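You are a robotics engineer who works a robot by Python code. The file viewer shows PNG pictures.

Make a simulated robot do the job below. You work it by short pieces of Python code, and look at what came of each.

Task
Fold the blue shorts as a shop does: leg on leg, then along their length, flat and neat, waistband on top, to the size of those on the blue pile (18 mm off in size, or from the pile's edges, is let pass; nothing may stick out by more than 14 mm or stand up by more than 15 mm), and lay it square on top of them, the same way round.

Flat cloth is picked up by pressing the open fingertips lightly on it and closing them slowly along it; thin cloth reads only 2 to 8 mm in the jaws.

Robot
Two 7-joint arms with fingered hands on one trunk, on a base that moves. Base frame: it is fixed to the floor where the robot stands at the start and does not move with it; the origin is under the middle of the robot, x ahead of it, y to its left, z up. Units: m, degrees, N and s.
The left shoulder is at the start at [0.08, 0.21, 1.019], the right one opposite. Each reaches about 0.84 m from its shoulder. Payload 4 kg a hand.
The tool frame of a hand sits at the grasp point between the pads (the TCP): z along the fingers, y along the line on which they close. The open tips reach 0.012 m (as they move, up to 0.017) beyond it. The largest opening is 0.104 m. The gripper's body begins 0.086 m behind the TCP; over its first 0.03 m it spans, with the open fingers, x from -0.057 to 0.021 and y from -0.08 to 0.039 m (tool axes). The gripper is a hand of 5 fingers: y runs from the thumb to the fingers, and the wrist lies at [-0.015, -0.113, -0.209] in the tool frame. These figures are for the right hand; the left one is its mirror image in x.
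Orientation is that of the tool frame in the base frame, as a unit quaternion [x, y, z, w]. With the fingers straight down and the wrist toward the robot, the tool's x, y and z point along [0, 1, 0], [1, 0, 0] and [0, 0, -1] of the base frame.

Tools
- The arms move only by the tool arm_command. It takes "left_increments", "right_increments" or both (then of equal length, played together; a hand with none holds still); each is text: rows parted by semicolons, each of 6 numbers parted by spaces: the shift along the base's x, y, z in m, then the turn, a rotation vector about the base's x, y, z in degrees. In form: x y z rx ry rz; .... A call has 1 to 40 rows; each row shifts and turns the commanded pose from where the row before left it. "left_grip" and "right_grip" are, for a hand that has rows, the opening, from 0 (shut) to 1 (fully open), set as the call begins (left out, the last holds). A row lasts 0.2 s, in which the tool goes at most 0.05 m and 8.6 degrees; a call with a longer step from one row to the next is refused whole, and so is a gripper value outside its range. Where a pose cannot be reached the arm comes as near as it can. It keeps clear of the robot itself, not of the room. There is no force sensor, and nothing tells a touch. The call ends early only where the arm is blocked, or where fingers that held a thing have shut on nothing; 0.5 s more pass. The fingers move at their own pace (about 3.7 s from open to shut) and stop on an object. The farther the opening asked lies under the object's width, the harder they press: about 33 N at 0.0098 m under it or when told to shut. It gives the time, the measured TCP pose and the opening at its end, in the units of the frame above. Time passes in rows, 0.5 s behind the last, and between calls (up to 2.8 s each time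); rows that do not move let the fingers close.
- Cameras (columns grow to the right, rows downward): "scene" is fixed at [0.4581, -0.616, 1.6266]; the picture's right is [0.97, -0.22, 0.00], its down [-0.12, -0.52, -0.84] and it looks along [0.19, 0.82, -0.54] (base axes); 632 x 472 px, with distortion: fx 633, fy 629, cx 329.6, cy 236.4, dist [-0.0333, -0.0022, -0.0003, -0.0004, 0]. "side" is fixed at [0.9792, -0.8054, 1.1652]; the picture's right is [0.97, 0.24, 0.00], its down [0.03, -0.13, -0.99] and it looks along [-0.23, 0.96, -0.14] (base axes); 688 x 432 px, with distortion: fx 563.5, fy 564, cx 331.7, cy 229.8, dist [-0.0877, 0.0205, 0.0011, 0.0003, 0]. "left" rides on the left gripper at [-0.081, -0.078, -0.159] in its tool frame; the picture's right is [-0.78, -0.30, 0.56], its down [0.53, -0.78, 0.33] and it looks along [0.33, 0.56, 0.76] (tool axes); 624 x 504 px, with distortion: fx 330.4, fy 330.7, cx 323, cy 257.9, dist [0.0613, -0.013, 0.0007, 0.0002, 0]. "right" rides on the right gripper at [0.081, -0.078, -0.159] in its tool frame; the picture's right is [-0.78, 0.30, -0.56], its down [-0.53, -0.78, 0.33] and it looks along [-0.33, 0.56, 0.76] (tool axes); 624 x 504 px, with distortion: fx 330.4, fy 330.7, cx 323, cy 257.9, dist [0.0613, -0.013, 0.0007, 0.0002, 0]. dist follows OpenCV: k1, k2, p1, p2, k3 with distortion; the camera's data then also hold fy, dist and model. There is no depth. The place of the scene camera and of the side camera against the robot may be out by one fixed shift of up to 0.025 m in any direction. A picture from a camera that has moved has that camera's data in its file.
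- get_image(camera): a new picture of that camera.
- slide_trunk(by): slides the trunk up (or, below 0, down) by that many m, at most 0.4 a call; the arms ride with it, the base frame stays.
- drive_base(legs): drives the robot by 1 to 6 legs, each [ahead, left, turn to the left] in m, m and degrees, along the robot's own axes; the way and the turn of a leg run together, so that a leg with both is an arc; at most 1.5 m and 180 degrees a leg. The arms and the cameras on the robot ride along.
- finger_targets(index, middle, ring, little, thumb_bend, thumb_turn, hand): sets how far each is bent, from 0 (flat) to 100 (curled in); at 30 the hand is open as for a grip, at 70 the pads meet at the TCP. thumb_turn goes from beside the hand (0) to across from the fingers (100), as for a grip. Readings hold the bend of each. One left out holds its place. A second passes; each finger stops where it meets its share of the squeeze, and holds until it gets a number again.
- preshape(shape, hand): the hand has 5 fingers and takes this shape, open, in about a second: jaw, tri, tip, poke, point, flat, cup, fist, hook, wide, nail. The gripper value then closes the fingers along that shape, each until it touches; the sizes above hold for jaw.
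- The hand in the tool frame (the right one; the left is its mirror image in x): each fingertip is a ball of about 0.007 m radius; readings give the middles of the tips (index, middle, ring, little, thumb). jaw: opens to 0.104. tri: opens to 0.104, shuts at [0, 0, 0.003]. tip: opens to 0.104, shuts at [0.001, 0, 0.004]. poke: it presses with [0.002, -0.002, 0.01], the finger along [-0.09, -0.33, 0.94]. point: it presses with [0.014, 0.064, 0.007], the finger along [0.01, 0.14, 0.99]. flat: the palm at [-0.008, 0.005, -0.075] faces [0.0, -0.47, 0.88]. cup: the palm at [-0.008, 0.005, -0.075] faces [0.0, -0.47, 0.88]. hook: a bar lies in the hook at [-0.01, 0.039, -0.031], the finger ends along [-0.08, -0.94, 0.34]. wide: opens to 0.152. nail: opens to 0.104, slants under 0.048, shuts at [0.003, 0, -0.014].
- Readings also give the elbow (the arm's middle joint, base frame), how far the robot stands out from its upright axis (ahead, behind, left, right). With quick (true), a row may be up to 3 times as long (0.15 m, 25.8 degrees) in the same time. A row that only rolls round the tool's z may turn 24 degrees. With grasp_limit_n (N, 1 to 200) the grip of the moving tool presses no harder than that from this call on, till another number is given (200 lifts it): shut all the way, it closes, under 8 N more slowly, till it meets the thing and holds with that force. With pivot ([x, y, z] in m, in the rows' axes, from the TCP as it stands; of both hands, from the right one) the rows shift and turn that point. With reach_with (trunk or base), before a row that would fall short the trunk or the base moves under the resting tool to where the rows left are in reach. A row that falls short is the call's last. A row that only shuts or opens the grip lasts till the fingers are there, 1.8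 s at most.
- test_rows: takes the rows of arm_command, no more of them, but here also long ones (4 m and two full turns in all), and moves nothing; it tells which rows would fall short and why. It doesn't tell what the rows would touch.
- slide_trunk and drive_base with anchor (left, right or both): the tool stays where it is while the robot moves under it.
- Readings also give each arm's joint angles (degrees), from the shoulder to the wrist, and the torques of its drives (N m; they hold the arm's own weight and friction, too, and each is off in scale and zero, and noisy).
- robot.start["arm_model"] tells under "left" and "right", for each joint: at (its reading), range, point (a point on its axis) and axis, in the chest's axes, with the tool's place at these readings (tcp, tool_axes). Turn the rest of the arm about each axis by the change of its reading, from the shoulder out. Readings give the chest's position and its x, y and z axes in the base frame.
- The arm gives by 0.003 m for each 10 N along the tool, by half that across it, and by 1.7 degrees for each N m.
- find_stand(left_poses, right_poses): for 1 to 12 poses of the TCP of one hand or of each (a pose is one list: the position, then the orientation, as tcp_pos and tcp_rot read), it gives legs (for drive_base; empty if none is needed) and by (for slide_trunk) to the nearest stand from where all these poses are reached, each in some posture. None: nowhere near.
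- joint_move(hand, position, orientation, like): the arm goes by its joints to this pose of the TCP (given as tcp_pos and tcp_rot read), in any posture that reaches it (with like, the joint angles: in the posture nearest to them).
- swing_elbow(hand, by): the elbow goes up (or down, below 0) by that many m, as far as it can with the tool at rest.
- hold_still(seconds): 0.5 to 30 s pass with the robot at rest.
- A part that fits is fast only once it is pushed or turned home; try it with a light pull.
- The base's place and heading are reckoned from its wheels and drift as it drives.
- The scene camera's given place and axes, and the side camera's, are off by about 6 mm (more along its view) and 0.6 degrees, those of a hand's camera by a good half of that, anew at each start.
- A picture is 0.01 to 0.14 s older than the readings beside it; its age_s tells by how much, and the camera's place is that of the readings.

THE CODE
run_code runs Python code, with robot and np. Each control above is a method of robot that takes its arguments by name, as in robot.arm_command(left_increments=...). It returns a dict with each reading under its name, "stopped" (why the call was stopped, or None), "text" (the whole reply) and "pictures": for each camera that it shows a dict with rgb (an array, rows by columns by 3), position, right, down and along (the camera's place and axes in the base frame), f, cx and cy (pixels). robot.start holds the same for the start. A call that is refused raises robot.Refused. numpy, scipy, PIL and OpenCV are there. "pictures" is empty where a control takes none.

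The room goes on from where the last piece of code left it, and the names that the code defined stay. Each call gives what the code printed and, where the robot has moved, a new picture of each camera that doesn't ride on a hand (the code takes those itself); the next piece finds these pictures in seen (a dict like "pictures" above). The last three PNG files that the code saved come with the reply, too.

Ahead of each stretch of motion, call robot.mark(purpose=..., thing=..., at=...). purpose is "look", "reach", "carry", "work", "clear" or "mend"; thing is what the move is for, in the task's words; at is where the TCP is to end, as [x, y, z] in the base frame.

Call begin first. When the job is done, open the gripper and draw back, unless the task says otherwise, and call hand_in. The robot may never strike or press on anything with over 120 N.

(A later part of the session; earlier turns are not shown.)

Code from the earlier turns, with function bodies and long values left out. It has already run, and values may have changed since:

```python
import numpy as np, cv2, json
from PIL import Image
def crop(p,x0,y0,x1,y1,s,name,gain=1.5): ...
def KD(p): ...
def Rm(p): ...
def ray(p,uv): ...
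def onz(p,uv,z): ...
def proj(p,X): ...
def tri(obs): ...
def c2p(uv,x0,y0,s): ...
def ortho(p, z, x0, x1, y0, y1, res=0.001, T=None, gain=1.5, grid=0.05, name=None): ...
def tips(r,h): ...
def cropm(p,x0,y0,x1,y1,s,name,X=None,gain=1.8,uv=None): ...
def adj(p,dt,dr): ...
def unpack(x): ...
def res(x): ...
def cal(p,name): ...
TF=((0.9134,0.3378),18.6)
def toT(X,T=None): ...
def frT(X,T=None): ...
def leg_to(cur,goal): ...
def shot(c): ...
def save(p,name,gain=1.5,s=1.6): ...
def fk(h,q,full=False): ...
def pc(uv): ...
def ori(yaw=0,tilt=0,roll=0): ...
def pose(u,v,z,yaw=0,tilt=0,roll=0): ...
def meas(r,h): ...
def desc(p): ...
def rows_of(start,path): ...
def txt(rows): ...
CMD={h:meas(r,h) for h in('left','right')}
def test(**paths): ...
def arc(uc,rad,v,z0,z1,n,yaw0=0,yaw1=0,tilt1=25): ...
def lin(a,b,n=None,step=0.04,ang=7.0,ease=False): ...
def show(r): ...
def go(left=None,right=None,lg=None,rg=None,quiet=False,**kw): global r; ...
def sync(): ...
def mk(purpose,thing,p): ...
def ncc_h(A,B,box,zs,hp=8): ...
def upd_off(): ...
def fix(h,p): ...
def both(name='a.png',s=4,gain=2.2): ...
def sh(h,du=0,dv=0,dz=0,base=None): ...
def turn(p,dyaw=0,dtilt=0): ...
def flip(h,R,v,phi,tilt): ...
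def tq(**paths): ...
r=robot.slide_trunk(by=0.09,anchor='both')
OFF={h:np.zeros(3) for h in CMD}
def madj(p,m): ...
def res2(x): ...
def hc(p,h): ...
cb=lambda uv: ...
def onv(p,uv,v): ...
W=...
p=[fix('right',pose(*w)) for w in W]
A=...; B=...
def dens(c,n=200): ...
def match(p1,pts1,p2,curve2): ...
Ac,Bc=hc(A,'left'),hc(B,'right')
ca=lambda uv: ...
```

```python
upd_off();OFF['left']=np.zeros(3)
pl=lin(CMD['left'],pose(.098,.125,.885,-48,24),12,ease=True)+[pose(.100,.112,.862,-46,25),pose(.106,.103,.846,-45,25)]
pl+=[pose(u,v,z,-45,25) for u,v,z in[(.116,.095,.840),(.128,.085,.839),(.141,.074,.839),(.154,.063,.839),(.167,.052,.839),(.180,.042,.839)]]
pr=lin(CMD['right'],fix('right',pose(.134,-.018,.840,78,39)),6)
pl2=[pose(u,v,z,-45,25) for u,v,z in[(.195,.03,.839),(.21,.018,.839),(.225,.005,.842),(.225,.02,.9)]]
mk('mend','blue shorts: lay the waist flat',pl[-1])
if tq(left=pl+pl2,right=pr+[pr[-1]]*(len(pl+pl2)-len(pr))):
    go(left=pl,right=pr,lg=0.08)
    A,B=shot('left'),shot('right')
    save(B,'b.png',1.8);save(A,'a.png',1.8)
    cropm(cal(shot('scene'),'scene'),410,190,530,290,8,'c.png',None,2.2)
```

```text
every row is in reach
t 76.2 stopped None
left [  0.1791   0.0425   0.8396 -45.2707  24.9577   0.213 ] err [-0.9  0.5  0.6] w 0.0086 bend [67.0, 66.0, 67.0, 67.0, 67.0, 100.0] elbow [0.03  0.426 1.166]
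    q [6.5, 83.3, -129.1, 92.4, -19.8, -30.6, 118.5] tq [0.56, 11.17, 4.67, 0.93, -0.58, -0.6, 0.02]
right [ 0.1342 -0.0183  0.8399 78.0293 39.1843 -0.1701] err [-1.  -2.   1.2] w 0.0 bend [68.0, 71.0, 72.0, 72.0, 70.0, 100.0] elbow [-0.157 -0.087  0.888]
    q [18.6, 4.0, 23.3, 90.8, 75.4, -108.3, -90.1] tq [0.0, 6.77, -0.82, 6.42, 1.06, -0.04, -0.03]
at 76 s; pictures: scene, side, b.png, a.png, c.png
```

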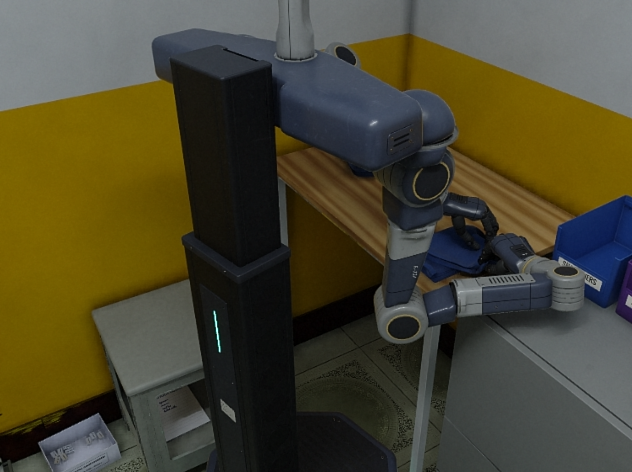

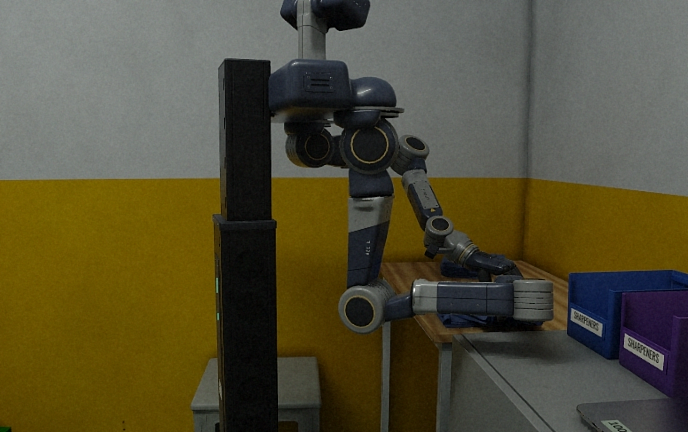

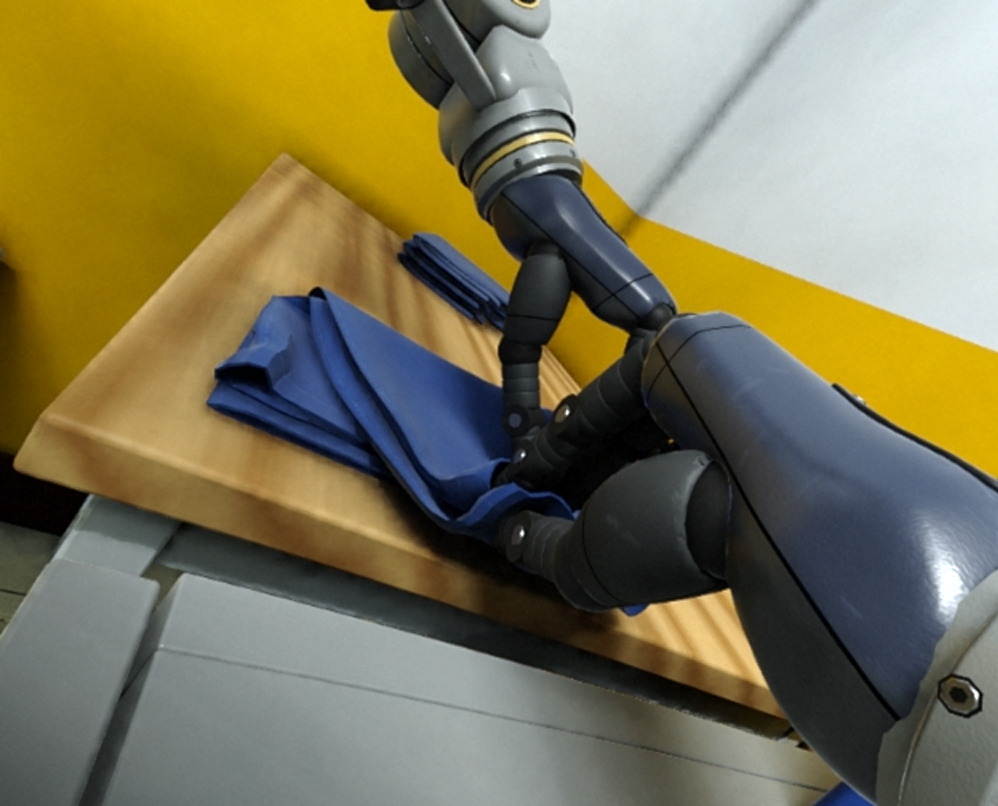

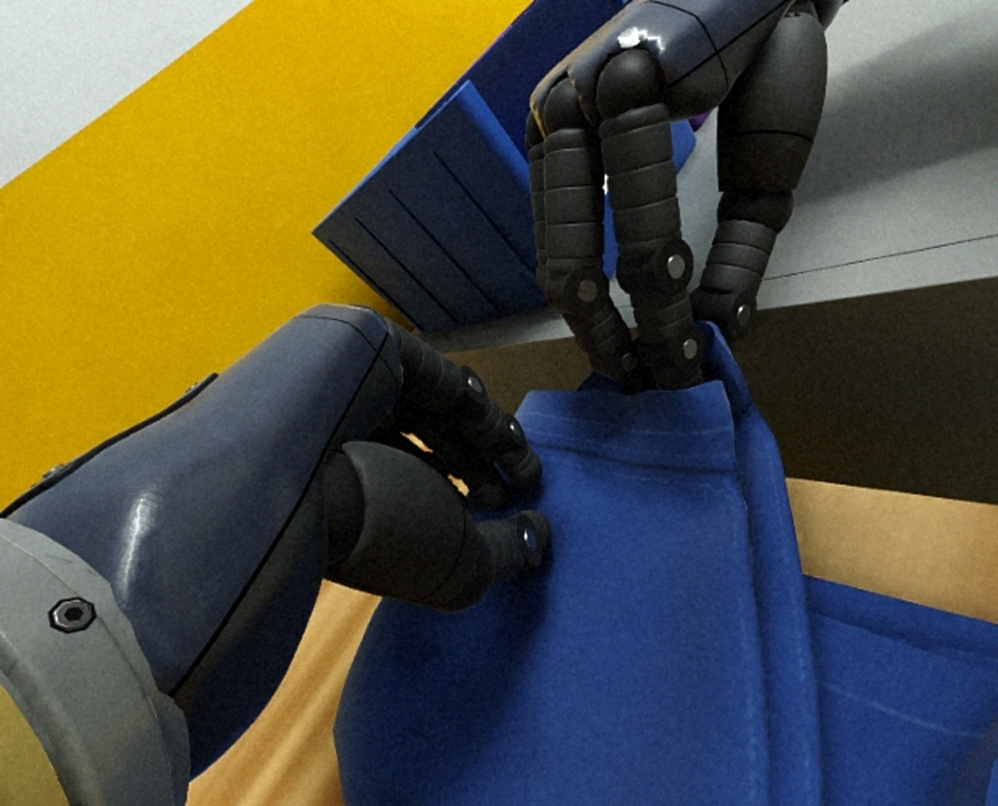

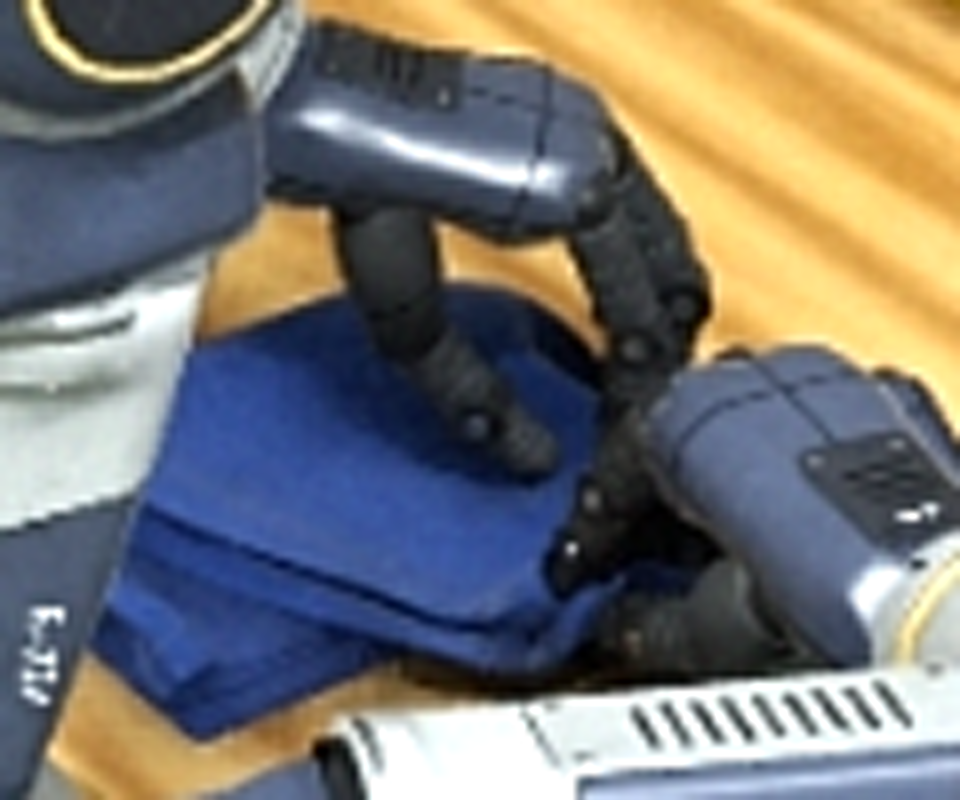

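```python
Ac,Bc=hc(A,'left'),hc(B,'right')
A9,B9=A,B
for o in match(Ac,[pc(q) for q in[(450,352),(560,338),(770,308),(990,280)]],Bc,[pc(q) for q in[(185,575),(480,655),(830,752)]]):print(o)
for z in(.815,.82,.825):print(z,toT(onz(Ac,[pc((770,308)),pc((990,280))],z))[:,:2].ravel(),toT(onz(Bc,[pc((185,575)),pc((830,752))],z))[:,:2].ravel())
print('hem',toT(onz(Bc,[pc((208,403))],.804)),toT(onz(Ac,[pc((806,576)),pc((997,628))],.802)))
```

```text
[]
[[0.2532, -0.066, 0.8202]]
[[0.1313, -0.0667, 0.8195]]
[[0.069, -0.0656, 0.8187]]
0.815 [ 0.1354 -0.0721  0.0707 -0.07  ] [ 0.0395 -0.0614  0.3527 -0.0597]
0.82 [ 0.1312 -0.0663  0.0689 -0.0643] [ 0.0384 -0.0665  0.3355 -0.0648]
0.825 [ 0.1269 -0.0605  0.067  -0.0585] [ 0.0372 -0.0715  0.3182 -0.0699]
hem [[0.0327 0.0261 0.804 ]] [[0.0946 0.0275 0.802 ]
 [0.0558 0.0274 0.802 ]]
at 76 s; pictures: none, as the robot has not moved
```

```python
c,s=np.cos(np.radians(78)),np.sin(np.radians(78))
p=[sh('right',du=-b*c,dv=-b*s,dz=z) for b,z in[(.001,.001),(.003,.003),(.006,.005),(.010,.008),(.016,.011),(.024,.014),(.033,.018),(.042,.024),(.048,.036)]]
p+=lin(p[-1],pose(.115,-.075,.925,72,30),3)
mk('clear','blue shorts',p[-1])
if tq(right=p):
    go(right=p,rg=.17)
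    A,B=shot('left'),shot('right')
    save(B,'b.png',1.8);save(A,'a.png',1.8)
    cropm(cal(shot('side'),'side'),420,250,560,340,7,'c.png',None,2.2)
```

```text
every row is in reach
t 79.1 stopped None
left [  0.1793   0.0425   0.84   -45.2707  24.9577   0.213 ] err [-0.7  0.5  1. ] w 0.0086 bend [67.0, 66.0, 67.0, 67.0, 67.0, 100.0] elbow [0.03  0.426 1.166]
    q [6.5, 83.3, -129.1, 92.3, -19.8, -30.5, 118.5] tq [0.46, 11.15, 4.64, 0.57, -0.58, -0.58, 0.01]
right [ 0.1137 -0.0769  0.9258 71.8083 30.1292  0.246 ] err [-1.3 -1.9  0.8] w 0.0167 bend [63.0, 63.0, 63.0, 64.0, 64.0, 100.0] elbow [-0.145 -0.127  0.891]
    q [66.4, 10.5, -17.4, 108.4, 80.1, -115.3, -68.1] tq [-0.81, 6.19, 0.12, 5.88, 0.92, 0.36, 0.01]
at 79 s; pictures: scene, side, b.png, a.png, c.png
```

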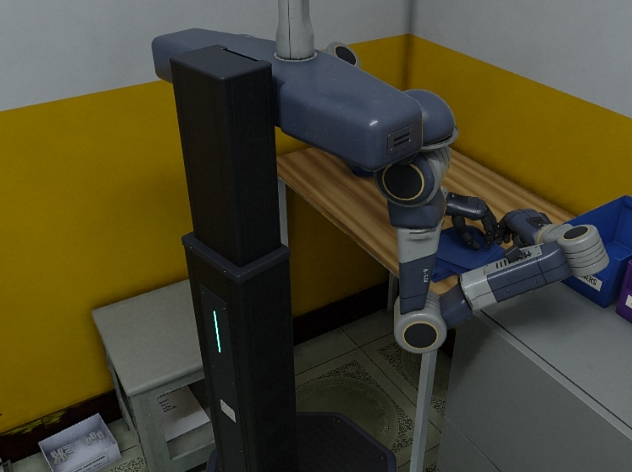

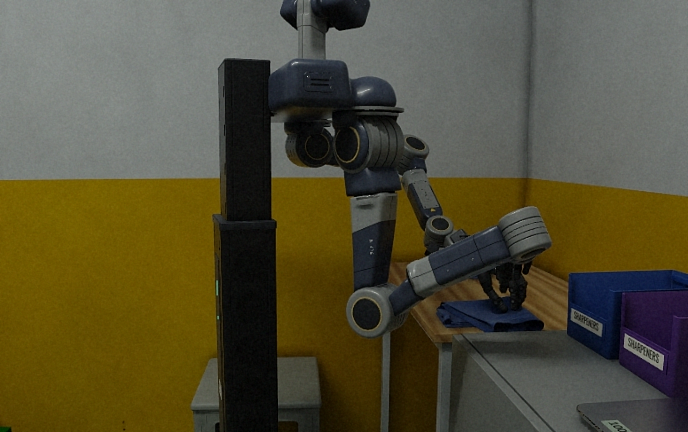

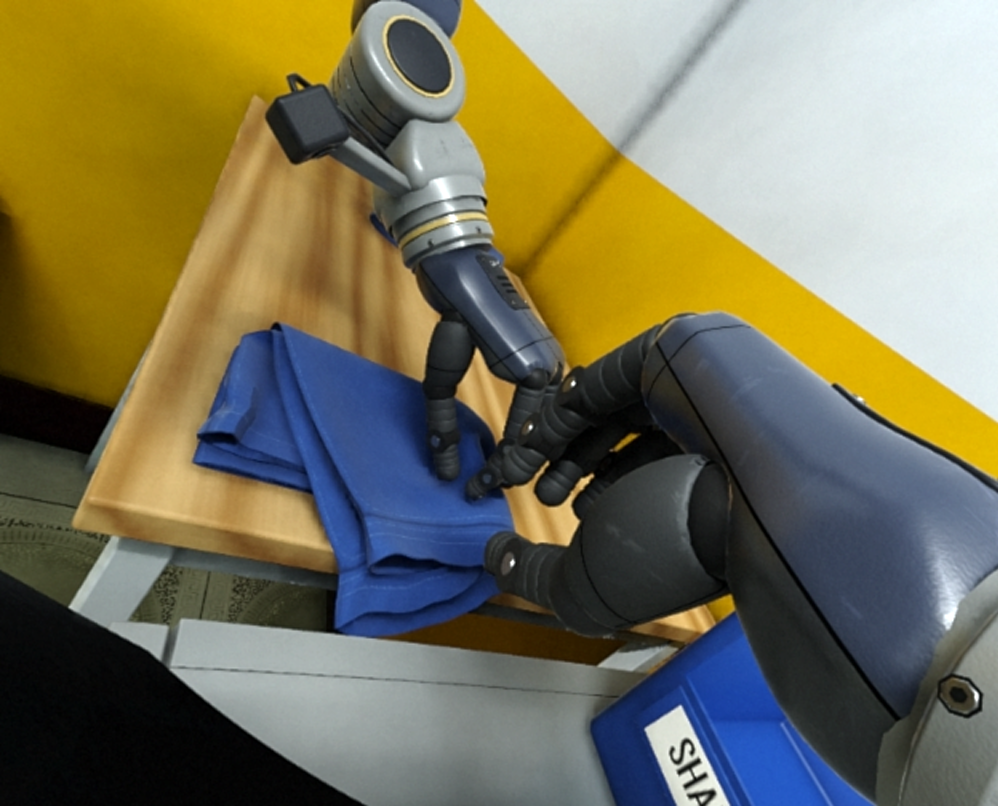

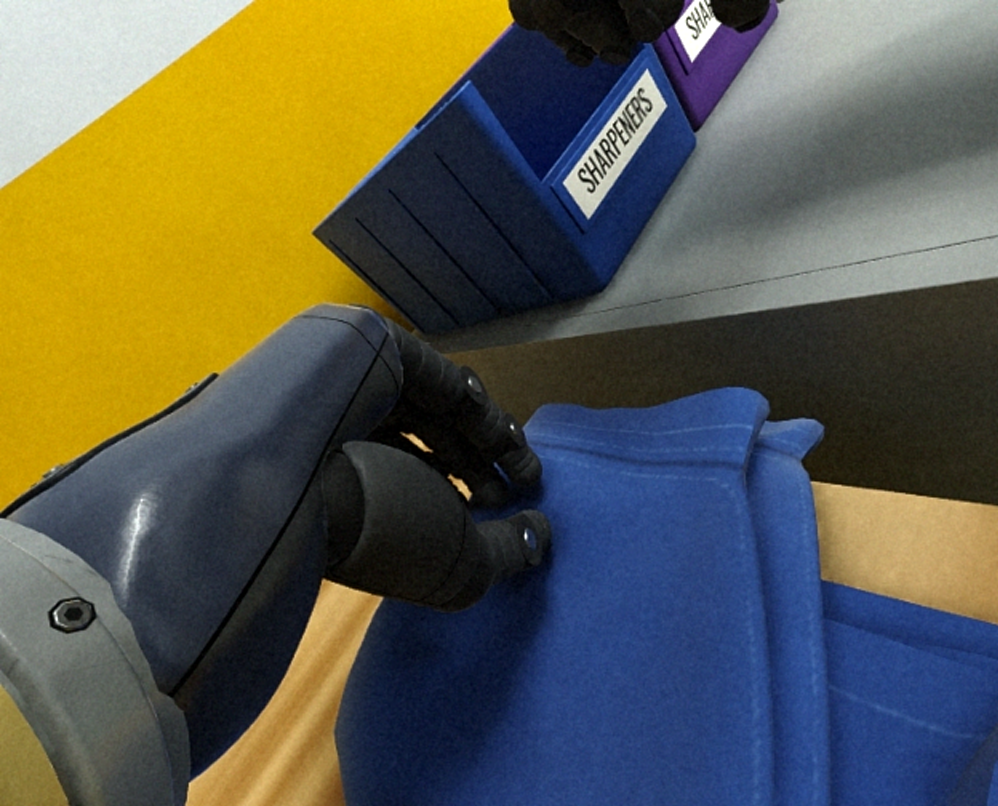

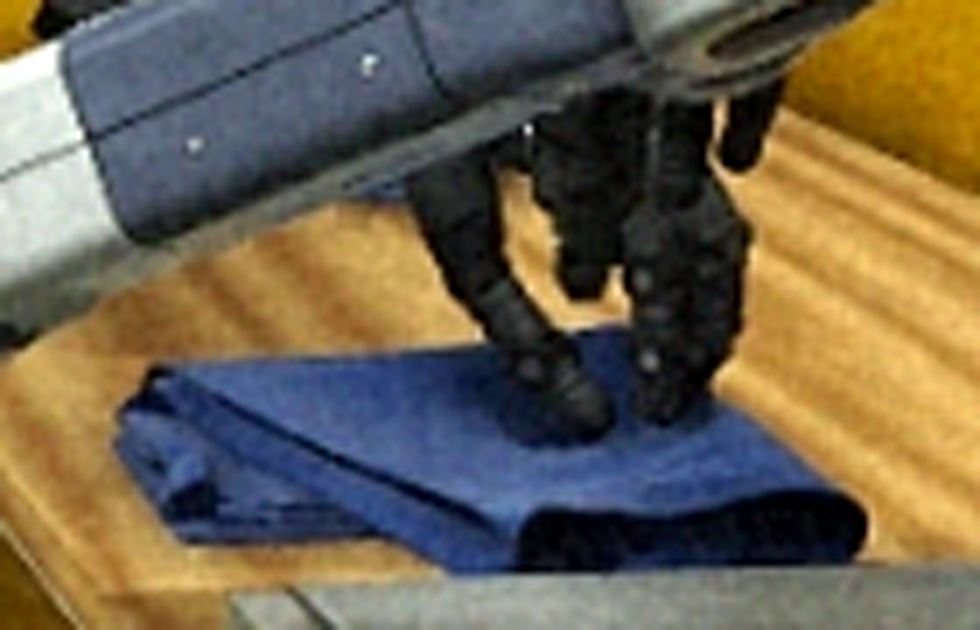

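```python
pl=[sh('left',dz=.006),sh('left',dz=.018,du=-.002,dv=.004)]
pl+=lin(pl[-1],pose(.15,.20,.905,-88,5),9,ease=True)
mk('reach','folded blue shorts, fold edge',pl[-1])
if tq(left=pl):
    go(left=pl,lg=.5)
    A,B=shot('left'),shot('right');A10,B10=A,B
    save(B,'b.png',1.8);save(A,'a.png',1.8)
    cropm(cal(shot('side'),'side'),420,250,560,340,7,'c.png',None,2.2)
```

```text
every row is in reach
t 81.8 stopped None
left [  0.1492   0.2009   0.9064 -88.1767   4.9741  -0.1971] err [-0.8  0.9  1.4] w 0.0515 bend [50.0, 50.0, 50.0, 50.0, 51.0, 100.0] elbow [-0.034  0.518  1.243]
    q [27.9, 98.8, -117.8, 85.0, -30.6, 43.2, 102.2] tq [0.57, 12.15, 4.47, -1.08, 0.61, -0.08, 0.04]
right [ 0.1137 -0.076   0.9259 71.9367 30.1591  0.2116] err [-1.3 -1.   0.9] w 0.0167 bend [63.0, 63.0, 63.0, 64.0, 64.0, 100.0] elbow [-0.145 -0.127  0.89 ]
    q [66.3, 10.5, -17.3, 108.4, 80.2, -115.3, -68.1] tq [-0.26, 6.39, 0.06, 5.28, 0.83, 0.33, -0.06]
at 82 s; pictures: scene, side, b.png, a.png, c.png
```

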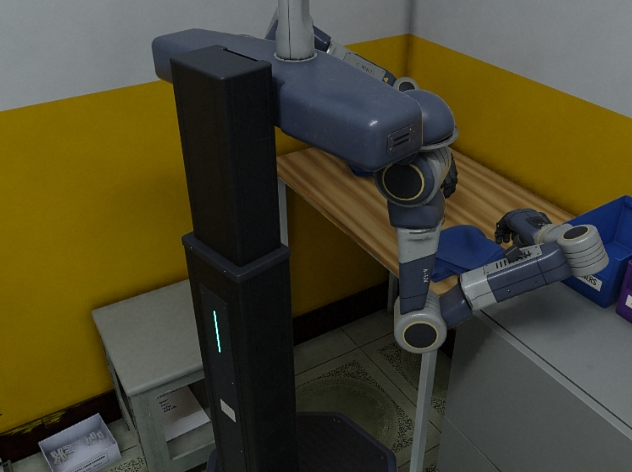

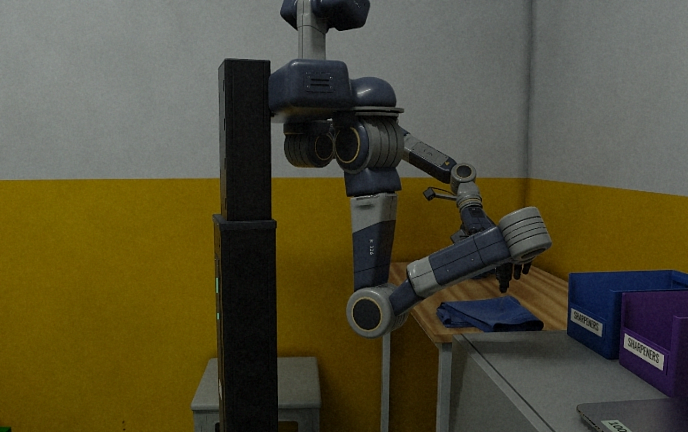

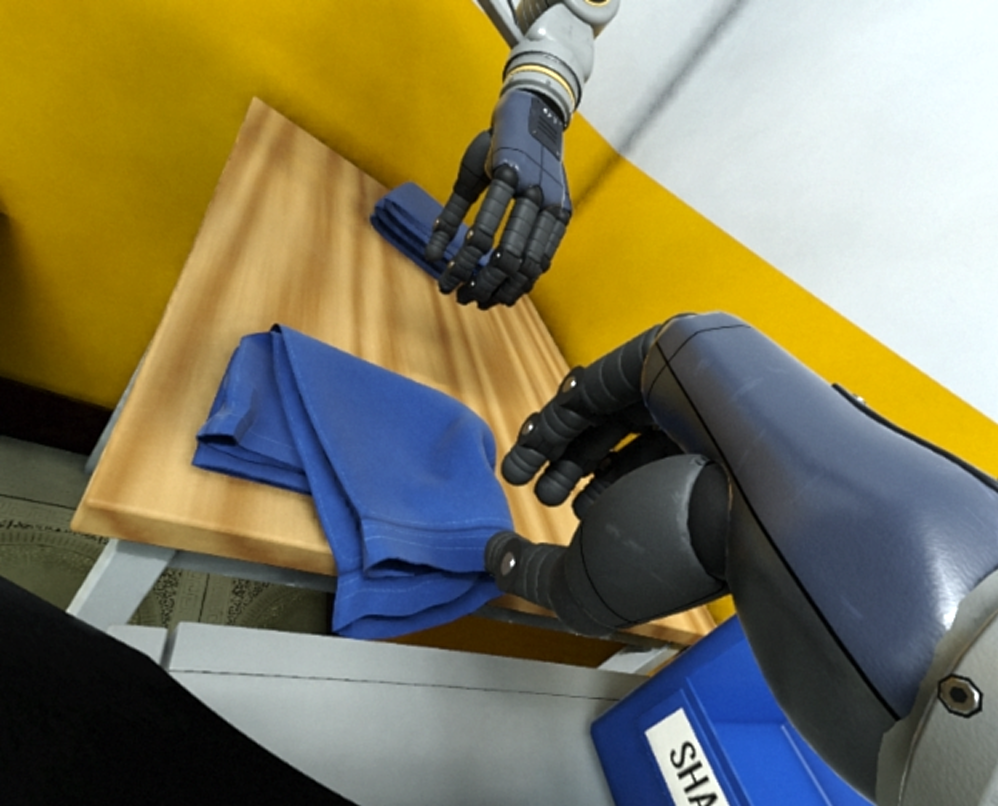

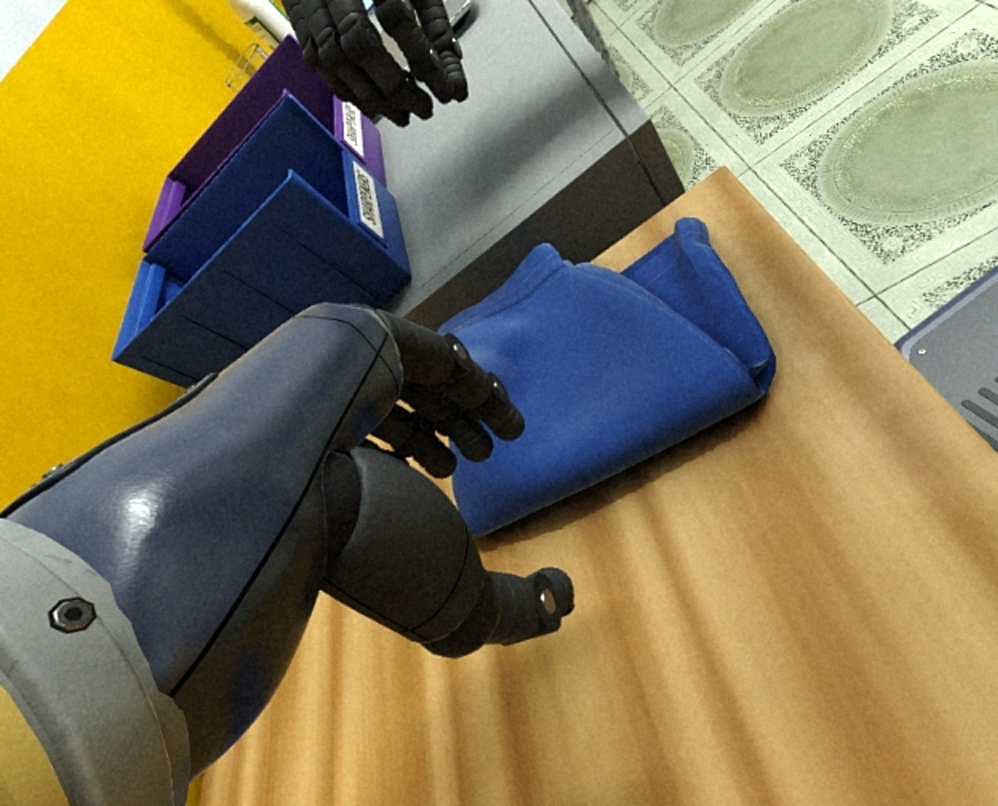

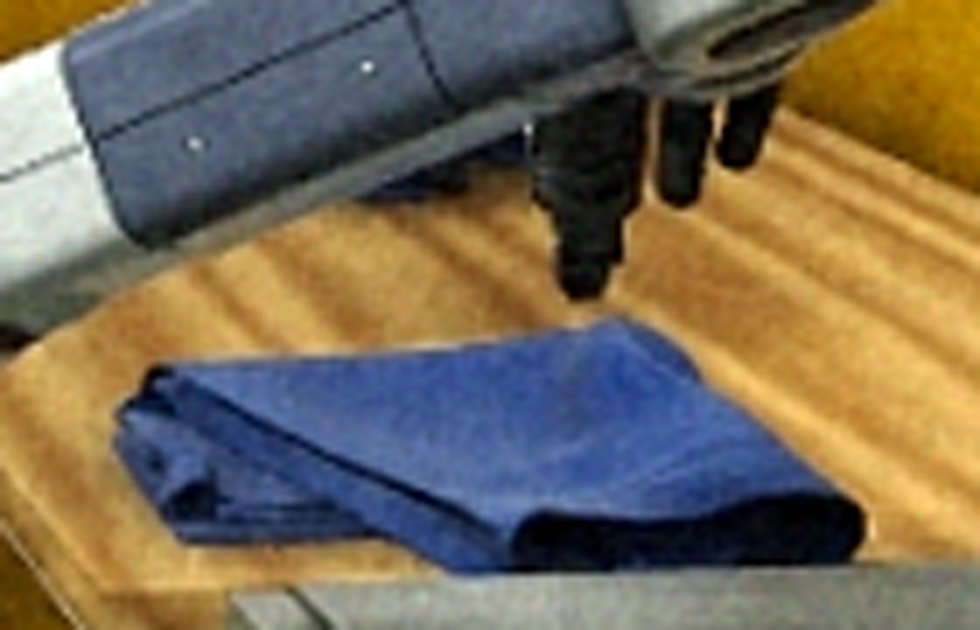

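```python
Ac,Bc=hc(A,'left'),hc(B,'right')
cropm(B,110,190,330,410,4.5,'b.png',None,2.2);cropm(A,260,120,500,350,4.2,'a.png',None,2.0)
a=ortho(Ac,0.822,0.0,0.3,-0.08,0.2,0.0005,TF,gain=2);b=ortho(Bc,0.822,0.0,0.3,-0.08,0.2,0.0005,TF,gain=2)
Image.fromarray(np.hstack([a,b])).save('c.png')
```

```text
at 82 s; pictures: b.png, a.png, c.png
```

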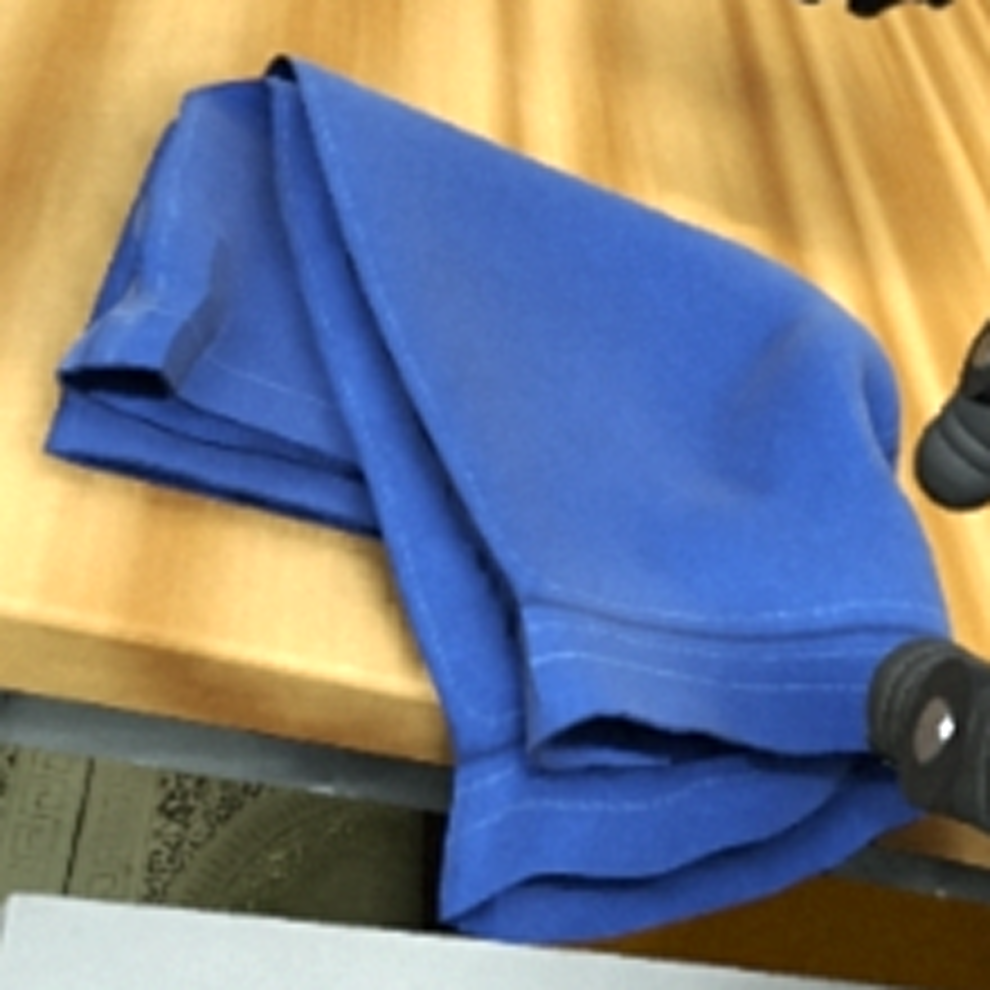

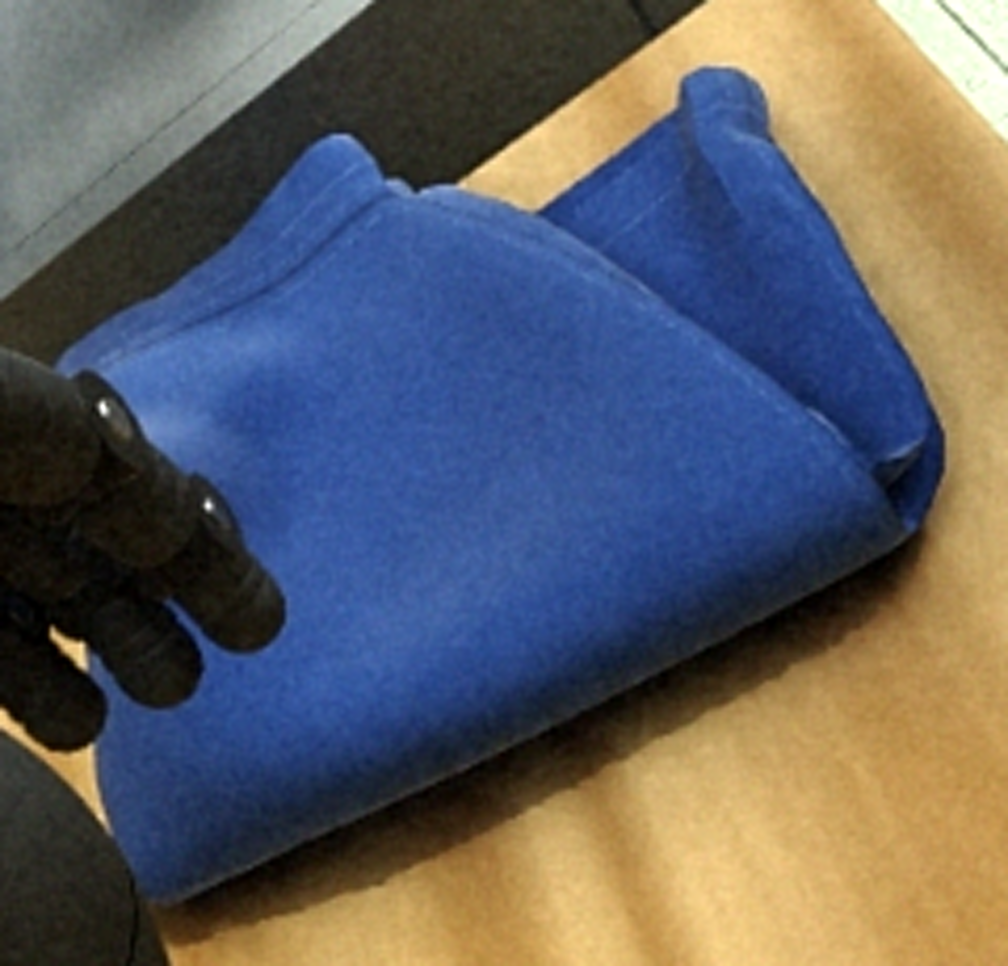

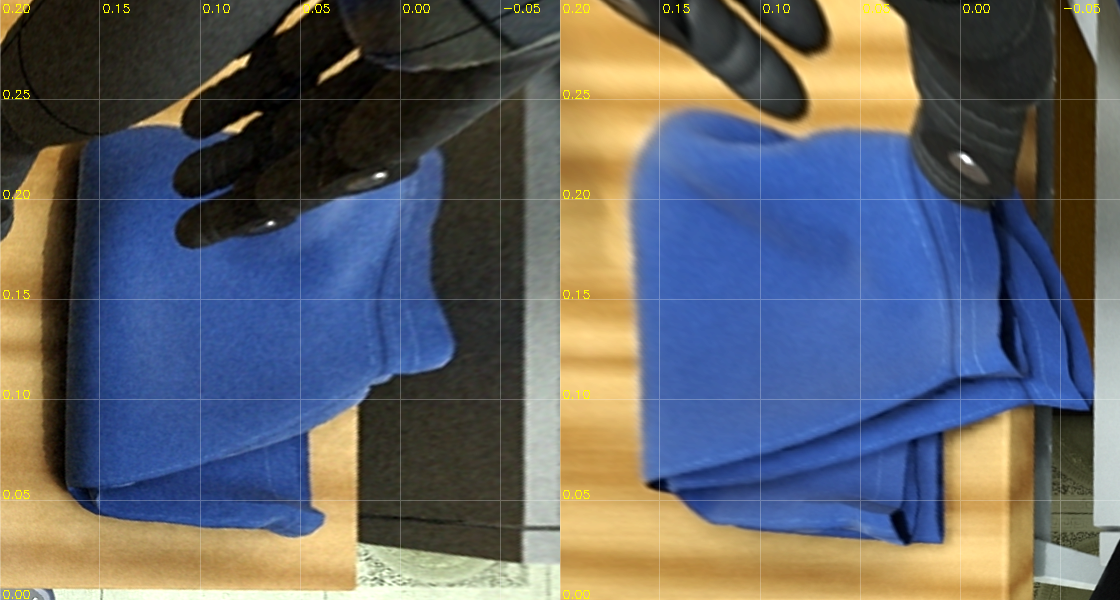

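```python
A9c=hc(A9,'left');cb=lambda uv:c2p(uv,110,190,4.5);ca=lambda uv:c2p(uv,260,120,4.2)
def T(name,*obs):
    X_,e=tri(list(obs));print(name,toT(X_),np.round(e,4));return toT(X_)
T('inner wc',(Bc,cb((441,921))),(A9c,pc((823,430))))
T('inner seam',(Bc,cb((456,762))),(A9c,pc((803,461))))
T('top wo',(Bc,cb((528,757))),(A9c,pc((769,408))),(Ac,ca((378,168))))
T('top seam',(Bc,cb((520,600))),(A9c,pc((745,473))),(Ac,ca((385,190))))
T('top edge bump',(Bc,cb((605,715))),(Ac,ca((340,133))))
T('fold outer top',(Bc,cb((285,57))),(Ac,ca((893,497))))
T('hem knob',(Bc,cb((110,368))),(Ac,ca((715,66))))
T('inner hem corner',(Bc,cb((57,375))),(Ac,ca((762,92))))
Sd=cal(shot('side'),'side')
lo=onz(Bc,[cb((46,450))],0.804)[0];print(toT(lo));d=proj(Sd,lo)[0]-c2p((180,538),420,250,7);print(d)
cs=lambda uv:np.array(c2p(uv,420,250,7))+d
T('crotch corner top',(Bc,cb((830,290))),(Sd,cs((615,320))))
T('fold mid top',(Bc,cb((540,160))),(Sd,cs((380,356))))
T('fold outer top',(Bc,cb((285,57))),(Sd,cs((158,366))))
print(onv(Sd,[cs(q) for q in[(866,522),(805,492),(680,514),(560,508),(510,540)]],-0.02))
```

```text
inner wc [ 0.1174 -0.0387  0.7808] [0. 0.]
inner seam [ 0.1124 -0.0153  0.7946] [0.0006 0.0006]
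top wo [ 0.1183 -0.0228  0.8093] [0.0009 0.003  0.0038]
top seam [0.1137 0.0055 0.819 ] [0.0002 0.0015 0.0015]
top edge bump [ 0.1217 -0.0233  0.8246] [0.0039 0.0039]
fold outer top [0.0566 0.1576 0.8213] [0.0013 0.0013]
hem knob [0.0355 0.0364 0.818 ] [0.0003 0.0003]
inner hem corner [0.0299 0.0418 0.808 ] [0.0003 0.0003]
[0.0322 0.0271 0.804 ]
[1.1461 1.7025]
crotch corner top [0.2087 0.1309 0.841 ] [0.0021 0.0021]
fold mid top [0.1324 0.1591 0.8232] [0.0064 0.0064]
fold outer top [0.058  0.1515 0.8242] [0.0012 0.0012]
[[ 0.2304 -0.02    0.8189]
 [ 0.2103 -0.02    0.8287]
 [ 0.1714 -0.02    0.8229]
 [ 0.1339 -0.02    0.8258]
 [ 0.119  -0.02    0.8163]]
at 82 s; pictures: none, as the robot has not moved
```

```python
upd_off()
tl=fix('left',pose(.142,.1465,.8172,-92,14.6))
p=lin(CMD['left'],sh('left',dz=.030,dv=.002,base=tl),4)+[sh('left',dz=z,dv=v,base=tl) for z,v in[(.017,.001),(.008,.0005),(.002,0),(0,0)]]
mk('reach','folded blue shorts, fold edge',tl)
if tq(left=p):
    go(left=p,lg=.385)
    print(toT(tips(r,'left')))
    A,B=shot('left'),shot('right')
    cropm(B,110,150,360,410,4,'b.png',None,2.2);cropm(A,240,160,560,440,3.2,'a.png',None,2.0)
```

```text
every row is in reach
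t 83.9 stopped None
left [  0.1417   0.1469   0.8186 -92.1595  14.411    0.1242] err [-1.1  1.3  2.8] w 0.0405 bend [55.0, 55.0, 54.0, 54.0, 53.0, 100.0] elbow [-0.018  0.502  1.138]
    q [23.5, 78.6, -117.2, 74.5, -31.4, 41.4, 87.9] tq [-0.04, 11.19, 3.74, 0.71, 0.33, -0.05, 0.0]
right [ 0.1135 -0.0762  0.9258 71.9366 30.2698  0.2111] err [-1.5 -1.2  0.8] w 0.0167 bend [63.0, 63.0, 63.0, 64.0, 64.0, 100.0] elbow [-0.145 -0.127  0.89 ]
    q [66.3, 10.5, -17.3, 108.4, 80.2, -115.3, -68.1] tq [-0.64, 6.62, 0.26, 5.45, 0.85, 0.33, -0.07]
[[0.1353 0.1201 0.8219]
 [0.1515 0.1196 0.8223]
 [0.1687 0.1184 0.8259]
 [0.1828 0.1195 0.8376]
 [0.1424 0.1728 0.8101]]
at 84 s; pictures: scene, side, b.png, a.png
```

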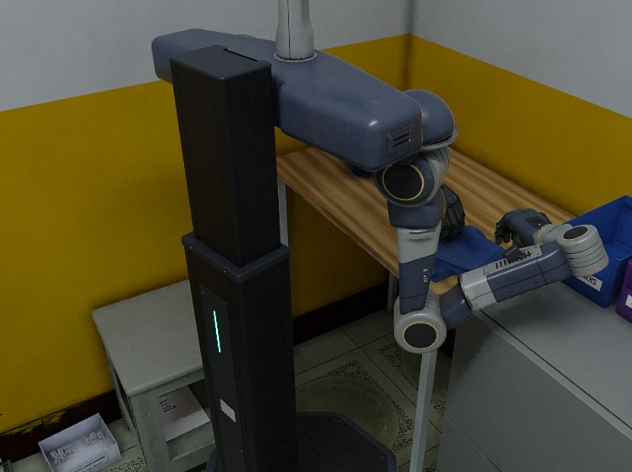

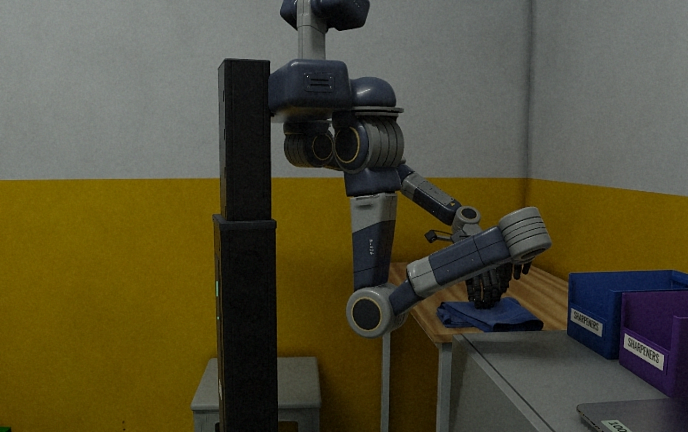

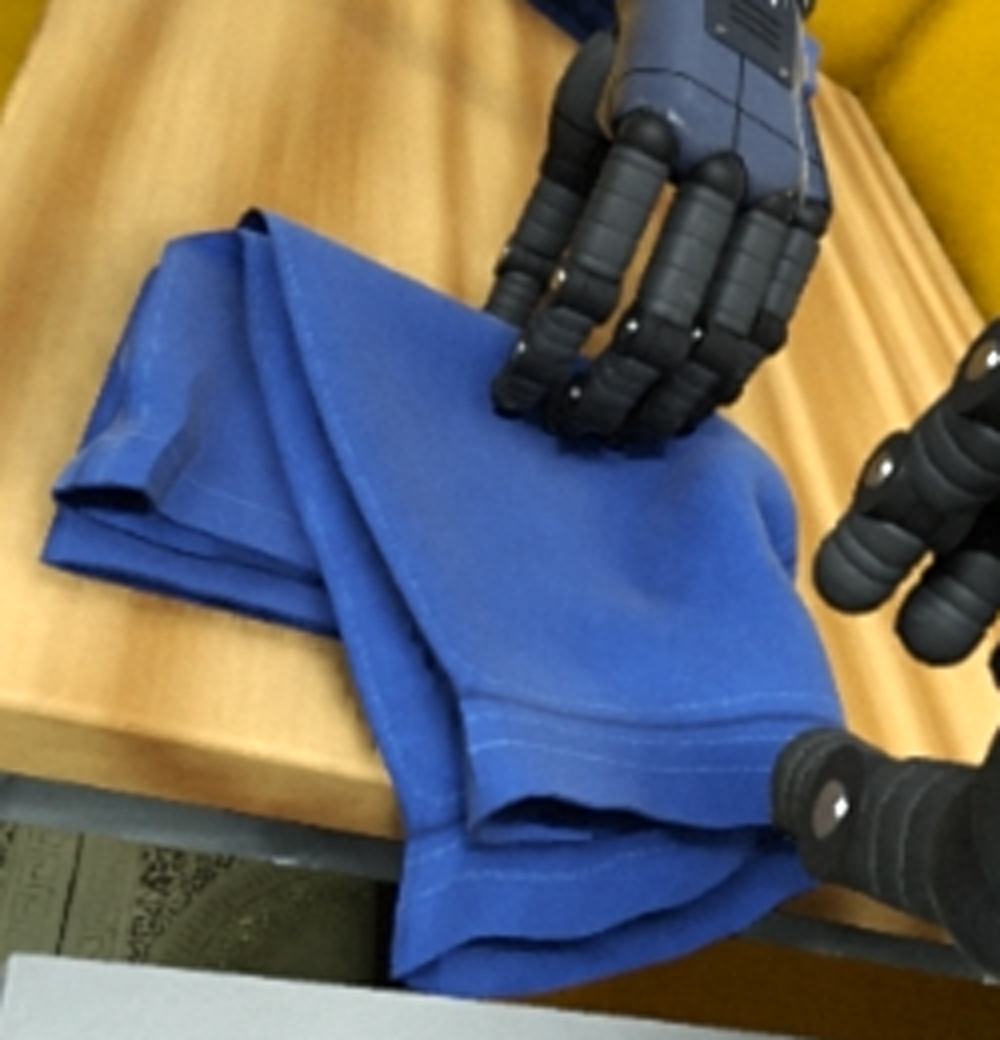

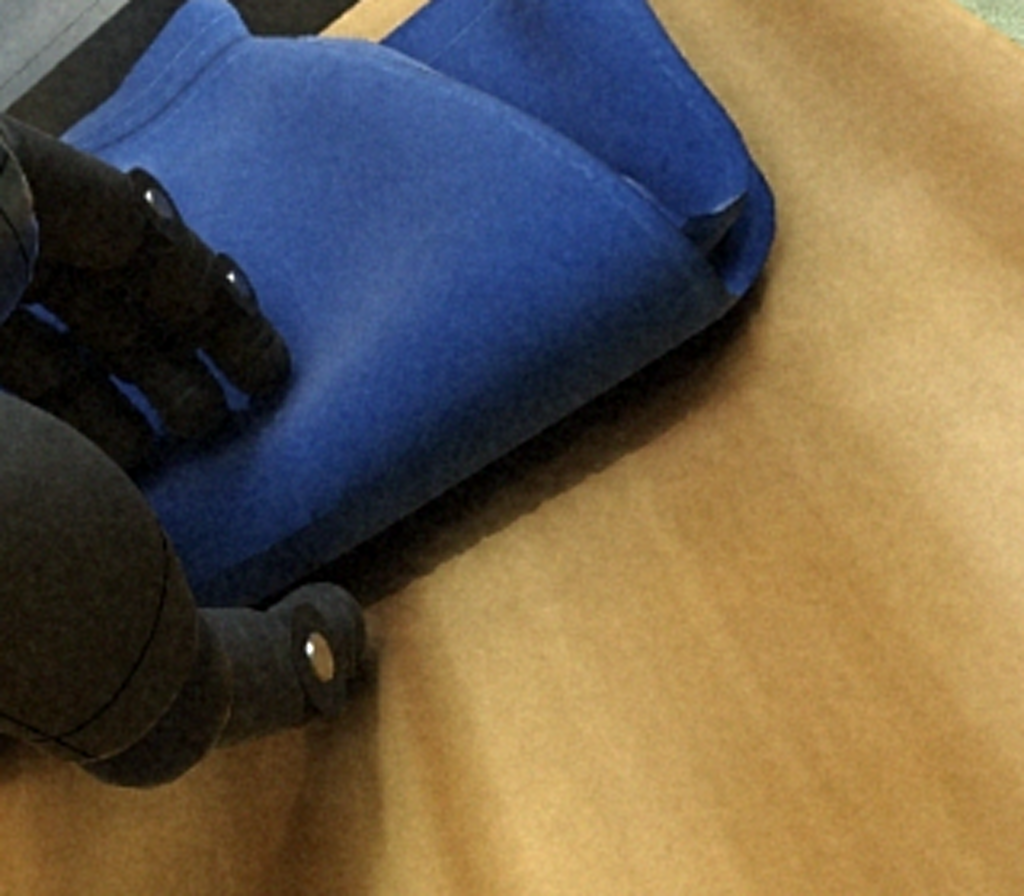

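```python
def about_fingers(h,Fp,sep,yaw,tilt):
    R=ori(yaw,tilt);return (frT(Fp)-R.apply([0,sep/2,0.004]),R)
OFF['left']=frT([-.001,.001,.0014])-frT([0,0,0])
Fp=[.141,.1198,.8205]
p=[fix('left',about_fingers('left',Fp,s,-92,t)) for s,t in[(.050,15),(.044,14),(.039,12),(.036,10),(.036,9)]]
go(left=p,lg=.21,grasp_limit_n=12)
print(toT(tips(r,'left')))
A,B=shot('left'),shot('right')
cropm(B,110,150,360,410,4,'b.png',None,2.2);cropm(A,240,160,560,440,3.2,'a.png',None,2.4)
```

```text
t 85.4 stopped None
left [  0.1413   0.1379   0.8214 -92.2192   8.678   -0.0904] err [-1.4  0.8  1.2] w 0.0174 bend [64.0, 65.0, 67.0, 67.0, 64.0, 100.0] elbow [-0.     0.484  1.167]
    q [18.6, 83.9, -120.5, 76.5, -32.8, 37.5, 95.2] tq [0.88, 12.02, 4.49, 0.54, 0.44, 0.06, -0.01]
right [ 0.1138 -0.0764  0.9257 71.9366 30.2698  0.2111] err [-1.2 -1.4  0.7] w 0.0167 bend [63.0, 63.0, 63.0, 64.0, 64.0, 100.0] elbow [-0.145 -0.127  0.89 ]
    q [66.3, 10.5, -17.3, 108.4, 80.2, -115.3, -68.1] tq [-0.38, 6.62, -0.05, 5.41, 0.8, 0.27, -0.04]
[[0.1346 0.1229 0.8196]
 [0.1513 0.1225 0.8204]
 [0.1691 0.1243 0.8229]
 [0.1838 0.125  0.8351]
 [0.1413 0.1492 0.8185]]
at 85 s; pictures: scene, side, b.png, a.png
```

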